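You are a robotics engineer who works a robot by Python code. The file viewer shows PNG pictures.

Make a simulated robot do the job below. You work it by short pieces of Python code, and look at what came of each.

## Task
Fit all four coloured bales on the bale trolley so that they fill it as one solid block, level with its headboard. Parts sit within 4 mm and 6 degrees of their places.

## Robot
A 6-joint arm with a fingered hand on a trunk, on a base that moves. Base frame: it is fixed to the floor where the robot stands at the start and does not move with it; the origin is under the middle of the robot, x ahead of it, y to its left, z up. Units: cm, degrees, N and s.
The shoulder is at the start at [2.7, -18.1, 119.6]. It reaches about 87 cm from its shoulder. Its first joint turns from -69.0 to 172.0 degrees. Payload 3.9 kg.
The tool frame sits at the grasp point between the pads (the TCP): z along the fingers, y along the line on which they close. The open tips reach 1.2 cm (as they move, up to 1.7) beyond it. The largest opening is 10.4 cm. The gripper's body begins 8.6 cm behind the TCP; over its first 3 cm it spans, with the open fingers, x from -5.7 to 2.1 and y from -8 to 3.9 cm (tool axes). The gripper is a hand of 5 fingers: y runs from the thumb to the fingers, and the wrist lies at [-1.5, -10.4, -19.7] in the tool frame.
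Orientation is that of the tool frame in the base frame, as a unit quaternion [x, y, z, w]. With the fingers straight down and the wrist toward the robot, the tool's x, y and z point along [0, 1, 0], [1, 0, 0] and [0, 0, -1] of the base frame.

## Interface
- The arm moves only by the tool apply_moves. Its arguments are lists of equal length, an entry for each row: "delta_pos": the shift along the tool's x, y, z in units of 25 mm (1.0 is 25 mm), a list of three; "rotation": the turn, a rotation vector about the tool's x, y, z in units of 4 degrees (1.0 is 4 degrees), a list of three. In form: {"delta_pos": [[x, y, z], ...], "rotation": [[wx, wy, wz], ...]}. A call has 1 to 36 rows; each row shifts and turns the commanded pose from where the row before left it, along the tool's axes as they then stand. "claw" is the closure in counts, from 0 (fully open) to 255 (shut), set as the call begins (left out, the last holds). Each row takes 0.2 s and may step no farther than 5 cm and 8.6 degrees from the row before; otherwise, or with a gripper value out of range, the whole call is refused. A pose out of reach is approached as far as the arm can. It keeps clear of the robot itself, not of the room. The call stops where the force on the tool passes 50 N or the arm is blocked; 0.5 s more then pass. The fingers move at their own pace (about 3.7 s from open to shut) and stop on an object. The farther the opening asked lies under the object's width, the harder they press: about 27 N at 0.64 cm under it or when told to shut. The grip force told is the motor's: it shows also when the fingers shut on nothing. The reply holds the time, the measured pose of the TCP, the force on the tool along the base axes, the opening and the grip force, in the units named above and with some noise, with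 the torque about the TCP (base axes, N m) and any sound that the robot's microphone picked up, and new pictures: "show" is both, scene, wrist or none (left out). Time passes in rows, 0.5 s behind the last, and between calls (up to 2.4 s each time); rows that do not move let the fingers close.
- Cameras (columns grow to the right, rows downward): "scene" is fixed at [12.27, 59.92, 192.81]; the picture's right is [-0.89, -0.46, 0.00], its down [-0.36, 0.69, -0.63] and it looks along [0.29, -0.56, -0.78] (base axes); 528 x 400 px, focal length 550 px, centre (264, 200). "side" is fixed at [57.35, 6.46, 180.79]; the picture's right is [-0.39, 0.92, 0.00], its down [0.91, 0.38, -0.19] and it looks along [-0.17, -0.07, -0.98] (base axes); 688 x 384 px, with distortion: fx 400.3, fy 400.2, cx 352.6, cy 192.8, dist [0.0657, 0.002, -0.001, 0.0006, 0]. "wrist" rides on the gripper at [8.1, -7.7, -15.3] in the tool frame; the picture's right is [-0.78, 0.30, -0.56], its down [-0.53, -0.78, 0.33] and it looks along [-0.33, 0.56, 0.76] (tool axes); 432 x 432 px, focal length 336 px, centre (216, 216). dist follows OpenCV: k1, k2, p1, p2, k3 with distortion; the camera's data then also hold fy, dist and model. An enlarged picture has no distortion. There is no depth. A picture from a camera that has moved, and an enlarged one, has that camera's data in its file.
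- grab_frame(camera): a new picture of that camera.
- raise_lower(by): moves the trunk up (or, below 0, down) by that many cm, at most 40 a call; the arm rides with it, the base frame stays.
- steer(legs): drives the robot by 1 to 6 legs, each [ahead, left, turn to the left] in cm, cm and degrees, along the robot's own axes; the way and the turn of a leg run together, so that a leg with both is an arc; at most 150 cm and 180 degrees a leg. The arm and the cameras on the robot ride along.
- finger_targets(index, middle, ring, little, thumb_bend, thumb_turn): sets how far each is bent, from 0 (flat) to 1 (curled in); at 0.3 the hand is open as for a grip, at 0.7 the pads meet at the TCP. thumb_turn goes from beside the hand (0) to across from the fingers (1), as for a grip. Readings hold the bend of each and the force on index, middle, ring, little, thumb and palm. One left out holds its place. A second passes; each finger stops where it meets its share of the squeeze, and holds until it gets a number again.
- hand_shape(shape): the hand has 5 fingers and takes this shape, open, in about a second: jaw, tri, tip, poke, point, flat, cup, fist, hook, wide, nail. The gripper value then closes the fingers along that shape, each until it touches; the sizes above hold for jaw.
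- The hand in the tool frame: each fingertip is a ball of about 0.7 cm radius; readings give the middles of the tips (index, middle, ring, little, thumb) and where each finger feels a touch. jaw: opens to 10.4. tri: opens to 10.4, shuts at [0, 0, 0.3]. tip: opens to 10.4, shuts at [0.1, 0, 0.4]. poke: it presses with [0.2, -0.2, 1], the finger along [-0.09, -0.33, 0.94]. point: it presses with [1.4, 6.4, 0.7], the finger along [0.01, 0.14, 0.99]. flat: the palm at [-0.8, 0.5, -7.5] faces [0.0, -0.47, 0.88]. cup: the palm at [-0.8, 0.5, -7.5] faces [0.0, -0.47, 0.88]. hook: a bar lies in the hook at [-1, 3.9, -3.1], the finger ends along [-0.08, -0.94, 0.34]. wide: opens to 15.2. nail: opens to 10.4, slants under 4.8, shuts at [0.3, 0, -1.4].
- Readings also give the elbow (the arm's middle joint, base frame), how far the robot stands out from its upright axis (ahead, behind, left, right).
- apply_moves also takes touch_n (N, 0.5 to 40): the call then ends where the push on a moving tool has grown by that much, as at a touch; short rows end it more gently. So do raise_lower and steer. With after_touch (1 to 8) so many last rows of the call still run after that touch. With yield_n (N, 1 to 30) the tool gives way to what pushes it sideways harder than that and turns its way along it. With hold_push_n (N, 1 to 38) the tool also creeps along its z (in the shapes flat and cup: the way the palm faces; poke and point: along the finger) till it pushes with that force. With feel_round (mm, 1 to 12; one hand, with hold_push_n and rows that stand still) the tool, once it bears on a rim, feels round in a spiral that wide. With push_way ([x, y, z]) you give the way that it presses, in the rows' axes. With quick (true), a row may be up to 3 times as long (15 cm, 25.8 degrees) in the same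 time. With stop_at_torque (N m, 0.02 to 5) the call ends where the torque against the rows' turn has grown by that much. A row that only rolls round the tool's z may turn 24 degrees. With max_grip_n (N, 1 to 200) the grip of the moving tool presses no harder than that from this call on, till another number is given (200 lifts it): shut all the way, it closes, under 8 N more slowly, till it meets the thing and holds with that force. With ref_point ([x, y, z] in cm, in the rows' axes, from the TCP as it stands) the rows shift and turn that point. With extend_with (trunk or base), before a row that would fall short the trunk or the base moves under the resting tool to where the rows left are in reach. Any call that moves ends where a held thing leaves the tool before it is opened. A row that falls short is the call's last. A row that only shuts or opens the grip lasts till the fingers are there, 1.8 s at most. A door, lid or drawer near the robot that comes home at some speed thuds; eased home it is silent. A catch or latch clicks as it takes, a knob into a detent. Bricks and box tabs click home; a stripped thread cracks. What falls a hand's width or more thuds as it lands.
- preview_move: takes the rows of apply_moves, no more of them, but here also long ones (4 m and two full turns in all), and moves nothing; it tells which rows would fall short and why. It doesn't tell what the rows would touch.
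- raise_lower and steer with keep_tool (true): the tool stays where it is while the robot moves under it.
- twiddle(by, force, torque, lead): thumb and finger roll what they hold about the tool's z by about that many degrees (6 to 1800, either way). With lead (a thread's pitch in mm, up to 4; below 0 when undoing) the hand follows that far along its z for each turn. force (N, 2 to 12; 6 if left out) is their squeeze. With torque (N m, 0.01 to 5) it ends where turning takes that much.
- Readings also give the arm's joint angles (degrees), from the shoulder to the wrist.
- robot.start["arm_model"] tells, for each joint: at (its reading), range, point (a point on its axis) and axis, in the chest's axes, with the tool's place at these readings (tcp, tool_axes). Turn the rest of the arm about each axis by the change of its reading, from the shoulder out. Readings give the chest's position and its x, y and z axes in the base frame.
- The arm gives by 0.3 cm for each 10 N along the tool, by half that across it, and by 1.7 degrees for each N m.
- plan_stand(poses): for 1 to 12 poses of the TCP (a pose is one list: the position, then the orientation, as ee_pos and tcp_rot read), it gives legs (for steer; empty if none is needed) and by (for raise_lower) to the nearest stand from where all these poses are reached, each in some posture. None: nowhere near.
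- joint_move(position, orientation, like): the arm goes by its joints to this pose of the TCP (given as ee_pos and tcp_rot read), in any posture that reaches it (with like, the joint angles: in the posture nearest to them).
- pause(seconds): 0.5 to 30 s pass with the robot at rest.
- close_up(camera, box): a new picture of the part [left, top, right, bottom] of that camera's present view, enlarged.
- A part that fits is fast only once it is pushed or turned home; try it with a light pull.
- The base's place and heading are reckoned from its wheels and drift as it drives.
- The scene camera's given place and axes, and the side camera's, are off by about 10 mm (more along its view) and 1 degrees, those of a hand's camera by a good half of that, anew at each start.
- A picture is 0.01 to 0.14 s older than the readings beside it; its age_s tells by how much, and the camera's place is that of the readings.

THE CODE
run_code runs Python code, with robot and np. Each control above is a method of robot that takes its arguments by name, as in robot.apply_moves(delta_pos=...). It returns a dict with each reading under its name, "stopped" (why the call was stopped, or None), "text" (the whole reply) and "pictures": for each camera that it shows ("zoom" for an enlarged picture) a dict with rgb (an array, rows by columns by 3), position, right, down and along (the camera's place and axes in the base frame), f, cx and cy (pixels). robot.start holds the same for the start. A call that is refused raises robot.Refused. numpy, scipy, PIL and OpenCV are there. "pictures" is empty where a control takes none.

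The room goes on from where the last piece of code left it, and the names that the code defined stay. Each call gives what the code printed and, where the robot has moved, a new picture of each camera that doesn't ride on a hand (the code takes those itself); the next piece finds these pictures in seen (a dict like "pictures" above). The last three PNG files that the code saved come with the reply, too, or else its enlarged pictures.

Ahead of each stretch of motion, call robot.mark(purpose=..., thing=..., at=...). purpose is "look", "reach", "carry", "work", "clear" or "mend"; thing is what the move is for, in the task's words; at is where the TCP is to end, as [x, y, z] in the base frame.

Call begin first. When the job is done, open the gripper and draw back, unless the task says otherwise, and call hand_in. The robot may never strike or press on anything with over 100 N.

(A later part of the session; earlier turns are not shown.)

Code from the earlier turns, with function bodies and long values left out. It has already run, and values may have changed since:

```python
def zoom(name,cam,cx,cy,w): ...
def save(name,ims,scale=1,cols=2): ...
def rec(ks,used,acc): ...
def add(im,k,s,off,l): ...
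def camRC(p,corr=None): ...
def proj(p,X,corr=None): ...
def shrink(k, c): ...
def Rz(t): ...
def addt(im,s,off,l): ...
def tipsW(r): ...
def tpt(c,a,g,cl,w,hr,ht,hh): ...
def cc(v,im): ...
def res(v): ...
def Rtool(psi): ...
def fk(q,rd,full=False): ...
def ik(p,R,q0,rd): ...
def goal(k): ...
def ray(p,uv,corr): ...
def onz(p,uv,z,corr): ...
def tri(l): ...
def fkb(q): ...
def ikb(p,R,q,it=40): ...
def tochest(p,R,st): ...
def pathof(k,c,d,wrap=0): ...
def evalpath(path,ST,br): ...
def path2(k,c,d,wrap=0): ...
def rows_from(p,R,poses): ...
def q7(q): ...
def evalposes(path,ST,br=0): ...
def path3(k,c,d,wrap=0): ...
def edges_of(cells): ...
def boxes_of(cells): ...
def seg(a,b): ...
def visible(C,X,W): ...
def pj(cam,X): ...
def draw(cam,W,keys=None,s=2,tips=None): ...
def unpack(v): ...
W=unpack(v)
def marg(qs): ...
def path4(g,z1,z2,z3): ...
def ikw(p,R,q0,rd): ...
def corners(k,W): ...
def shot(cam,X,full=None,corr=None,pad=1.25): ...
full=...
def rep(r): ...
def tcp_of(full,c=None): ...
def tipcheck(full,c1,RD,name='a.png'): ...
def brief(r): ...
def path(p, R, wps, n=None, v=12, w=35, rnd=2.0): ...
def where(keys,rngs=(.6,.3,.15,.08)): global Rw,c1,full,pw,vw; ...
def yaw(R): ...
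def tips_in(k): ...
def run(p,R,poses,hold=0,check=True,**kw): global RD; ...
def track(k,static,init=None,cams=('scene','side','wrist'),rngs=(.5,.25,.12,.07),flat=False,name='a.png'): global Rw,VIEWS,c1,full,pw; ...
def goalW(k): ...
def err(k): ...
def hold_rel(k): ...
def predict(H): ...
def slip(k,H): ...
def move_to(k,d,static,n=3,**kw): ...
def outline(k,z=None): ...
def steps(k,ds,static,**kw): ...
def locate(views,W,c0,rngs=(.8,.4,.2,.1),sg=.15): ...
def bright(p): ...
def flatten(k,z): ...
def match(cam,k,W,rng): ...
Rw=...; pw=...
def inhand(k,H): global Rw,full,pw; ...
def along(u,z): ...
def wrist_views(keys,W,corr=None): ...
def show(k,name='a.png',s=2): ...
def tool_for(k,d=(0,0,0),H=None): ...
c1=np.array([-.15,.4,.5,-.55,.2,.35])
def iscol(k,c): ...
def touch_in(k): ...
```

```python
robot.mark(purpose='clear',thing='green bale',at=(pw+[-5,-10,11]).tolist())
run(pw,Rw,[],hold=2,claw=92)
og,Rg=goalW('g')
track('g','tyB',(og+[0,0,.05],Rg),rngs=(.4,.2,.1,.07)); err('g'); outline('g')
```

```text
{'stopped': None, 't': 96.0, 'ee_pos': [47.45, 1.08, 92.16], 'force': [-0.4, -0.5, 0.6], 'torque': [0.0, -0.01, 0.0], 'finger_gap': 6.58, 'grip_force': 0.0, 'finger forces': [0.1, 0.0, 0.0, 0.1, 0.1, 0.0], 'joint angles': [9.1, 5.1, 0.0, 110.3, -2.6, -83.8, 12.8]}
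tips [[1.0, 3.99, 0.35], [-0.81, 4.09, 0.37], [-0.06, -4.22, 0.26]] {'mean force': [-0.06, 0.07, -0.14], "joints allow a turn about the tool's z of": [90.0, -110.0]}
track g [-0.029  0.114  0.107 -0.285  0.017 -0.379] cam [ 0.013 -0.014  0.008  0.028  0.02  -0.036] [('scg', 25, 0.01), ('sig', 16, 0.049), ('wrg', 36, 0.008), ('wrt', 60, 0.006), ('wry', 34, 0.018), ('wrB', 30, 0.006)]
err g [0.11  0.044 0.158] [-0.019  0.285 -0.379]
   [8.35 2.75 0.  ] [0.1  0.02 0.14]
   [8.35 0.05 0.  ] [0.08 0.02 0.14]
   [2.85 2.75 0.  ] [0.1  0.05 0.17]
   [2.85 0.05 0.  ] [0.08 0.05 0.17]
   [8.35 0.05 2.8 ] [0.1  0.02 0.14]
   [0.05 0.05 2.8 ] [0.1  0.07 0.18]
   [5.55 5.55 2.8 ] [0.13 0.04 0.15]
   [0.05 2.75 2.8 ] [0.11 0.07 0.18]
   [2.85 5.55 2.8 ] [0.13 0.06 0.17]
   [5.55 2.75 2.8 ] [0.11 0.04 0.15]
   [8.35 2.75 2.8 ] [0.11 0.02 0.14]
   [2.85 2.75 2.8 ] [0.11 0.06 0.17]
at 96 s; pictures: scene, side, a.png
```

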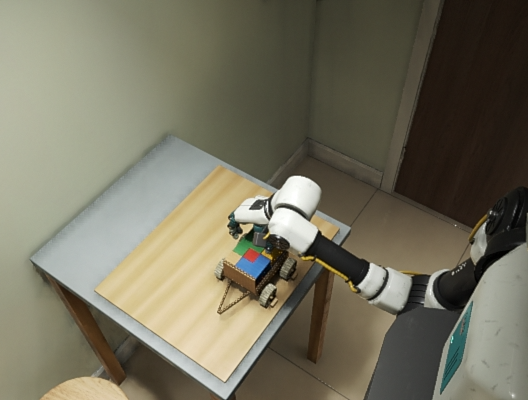

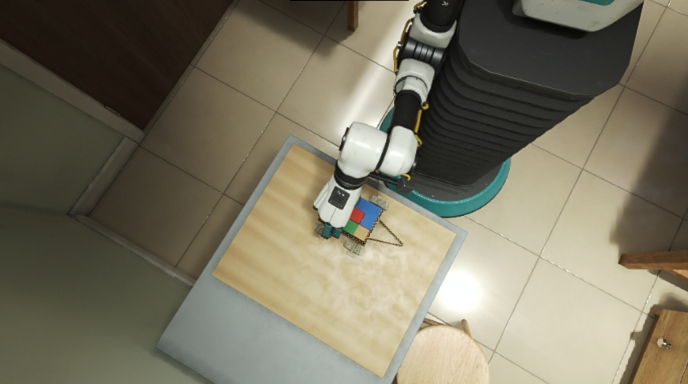

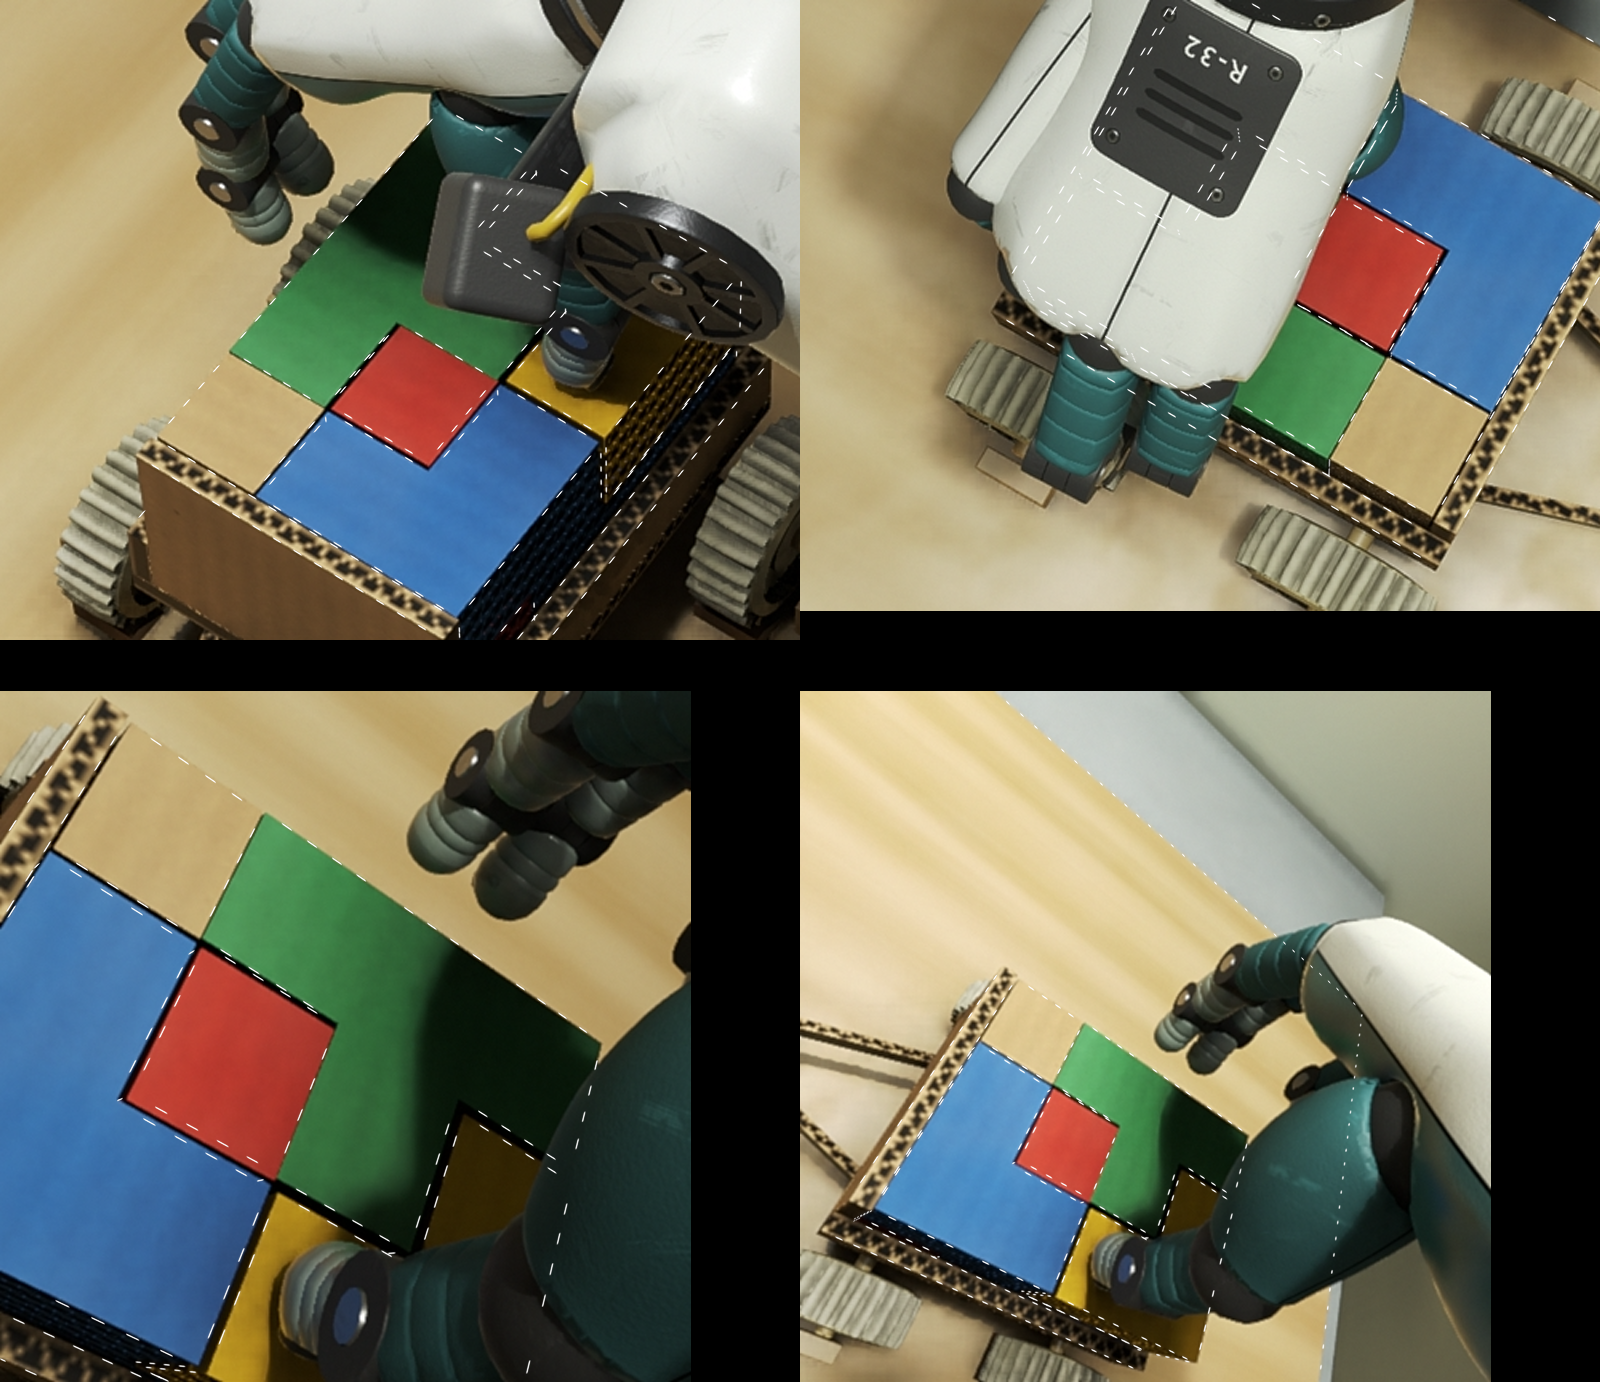

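```python
end=pw+[-2,-10,11]
robot.mark(purpose='clear',thing='green bale',at=end.tolist())
run(pw,Rw,path(pw,Rw,[(pw+[0,0,5],Rw),(end,Rw)],v=14),claw=0)
where('tB')
for k in 'rbyg':
    og,Rg=goalW(k); W[k]=(og+W['t'][1]@[.03 if k!='y' else -.03,.05 if k!='y' else .1,.04],Rg)
for k in 'rbyg':
    track(k,'tB',rngs=(.12,.07)); err(k)
X=corners('t',W)
ims=[shot('scene',X,pad=1.2)['rgb'],shot('side',X,pad=1.2)['rgb'],shot('wrist',X,full,c1,1.1)['rgb']]
save('a.png',ims,1.5)
```

```text
{'stopped': None, 't': 98.5, 'ee_pos': [45.37, -8.91, 103.31], 'force': [-0.5, 0.4, -0.8], 'torque': [-0.03, -0.01, 0.02], 'finger_gap': 9.93, 'grip_force': 0.1, 'finger forces': [0.0, 0.1, 0.1, 0.1, 0.0, 0.1], 'joint angles': [8.3, 40.6, 0.0, 123.9, 28.5, -92.5, 31.2]}
tips [[0.9, 5.91, 0.29], [-0.86, 5.93, 0.39], [0.03, -5.96, 0.15]] {"joints allow a turn about the tool's z of": [60.0, -100.0]}
locate [ 0.025  0.258  0.328 -0.564  0.345  0.298] 80 0.0059194959415496545
tcp [ 45.49   -9.312 103.577] off [ 0.142 -0.443  0.27 ] [ 0.308 -0.01   0.025]
track r [ 0.109 -0.124 -0.037 -1.564 -1.364  0.14 ] cam [ 0.028 -0.023 -0.01   0.021  0.035  0.012] [('scr', 22, 0.006), ('sir', 16, 0.019), ('wrr', 4, 0.025), ('wrt', 22, 0.018), ('wrB', 61, 0.005)]
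err r [-0.075 -0.071  0.002] [-1.553  1.376  0.14 ]
track b [ 0.04  -0.007  0.017 -0.667 -0.356 -0.255] cam [ 0.    -0.003  0.001 -0.001  0.001  0.009] [('scb', 40, 0.01), ('sib', 40, 0.011), ('wrt', 21, 0.024), ('wrB', 62, 0.005)]
err b [0.028 0.01  0.059] [-0.439  0.616 -0.255]
track y [ 0.023 -0.024  0.008 -0.632 -0.385 -0.095] cam [-0.01  -0.02  -0.     0.026 -0.013 -0.005] [('scy', 47, 0.013), ('siy', 39, 0.011), ('wry', 24, 0.026), ('wrt', 22, 0.026), ('wrB', 62, 0.005)]
err y [-0.051  0.074  0.048] [-0.463  0.578 -0.095]
track g [ 0.057  0.035 -0.    -0.194  0.38  -0.12 ] cam [-0.032  0.05  -0.    -0.054 -0.038 -0.007] [('scg', 40, 0.013), ('sig', 52, 0.011), ('wrg', 31, 0.031), ('wrt', 22, 0.026), ('wrB', 62, 0.005)]
err g [ 0.073 -0.002  0.041] [ 0.352  0.241 -0.12 ]
at 98 s; pictures: scene, side
```

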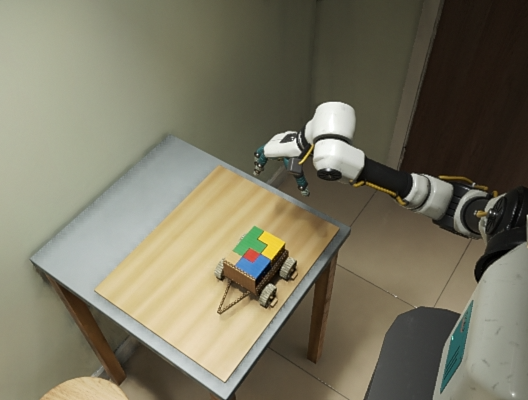

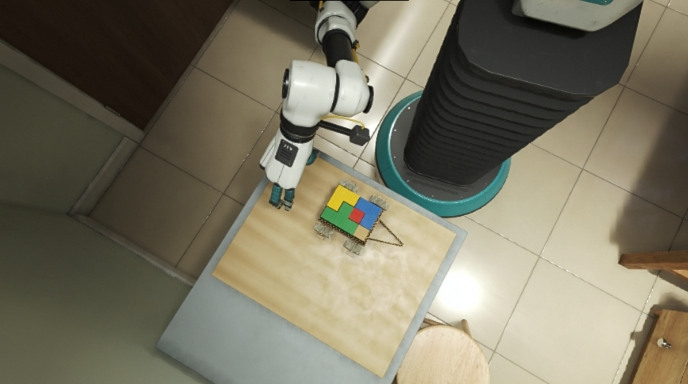

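```python
save('final.png',[zoom('f1','scene',257,268,125)['rgb'],zoom('f2','side',355,218,145)['rgb']],1.4)
```

```text
at 98 s; pictures: final.png
```

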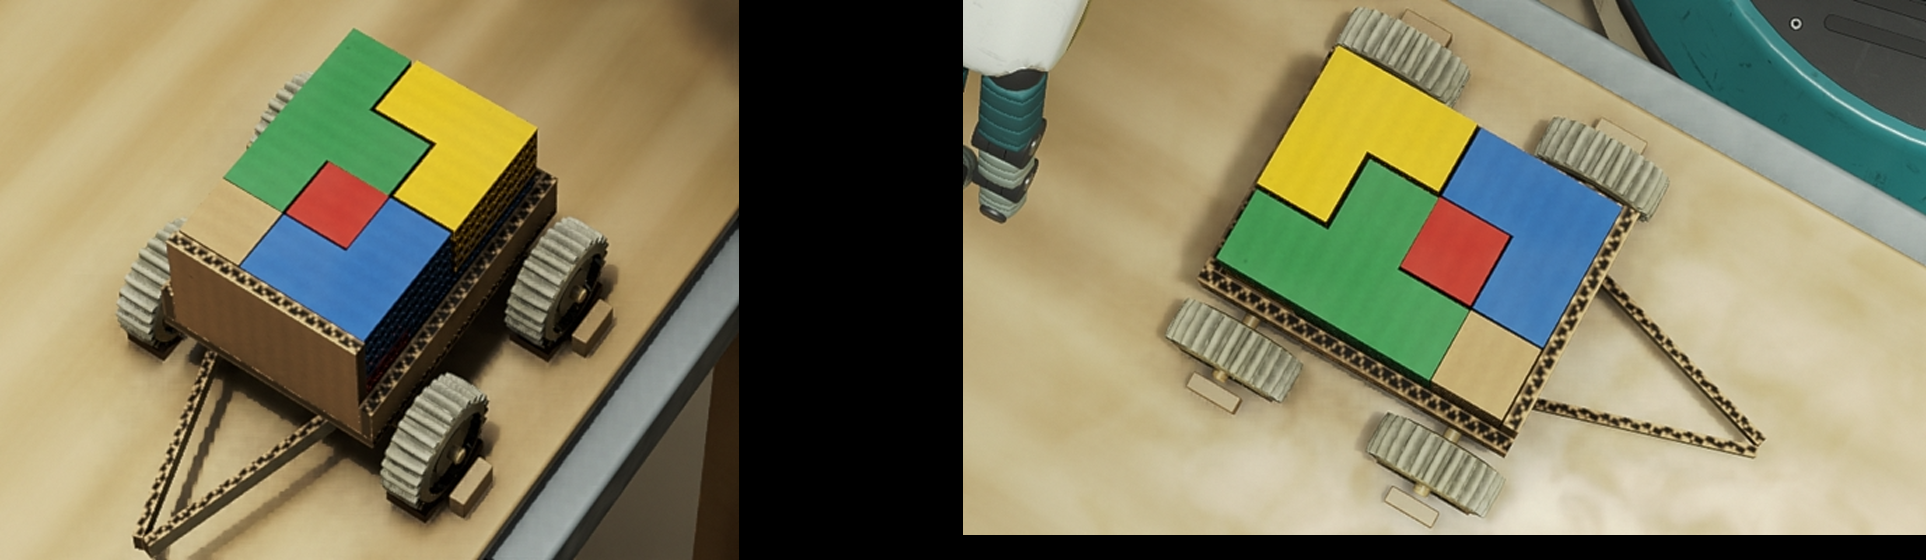

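Request:
hand_in()

```text
Handed in.
```

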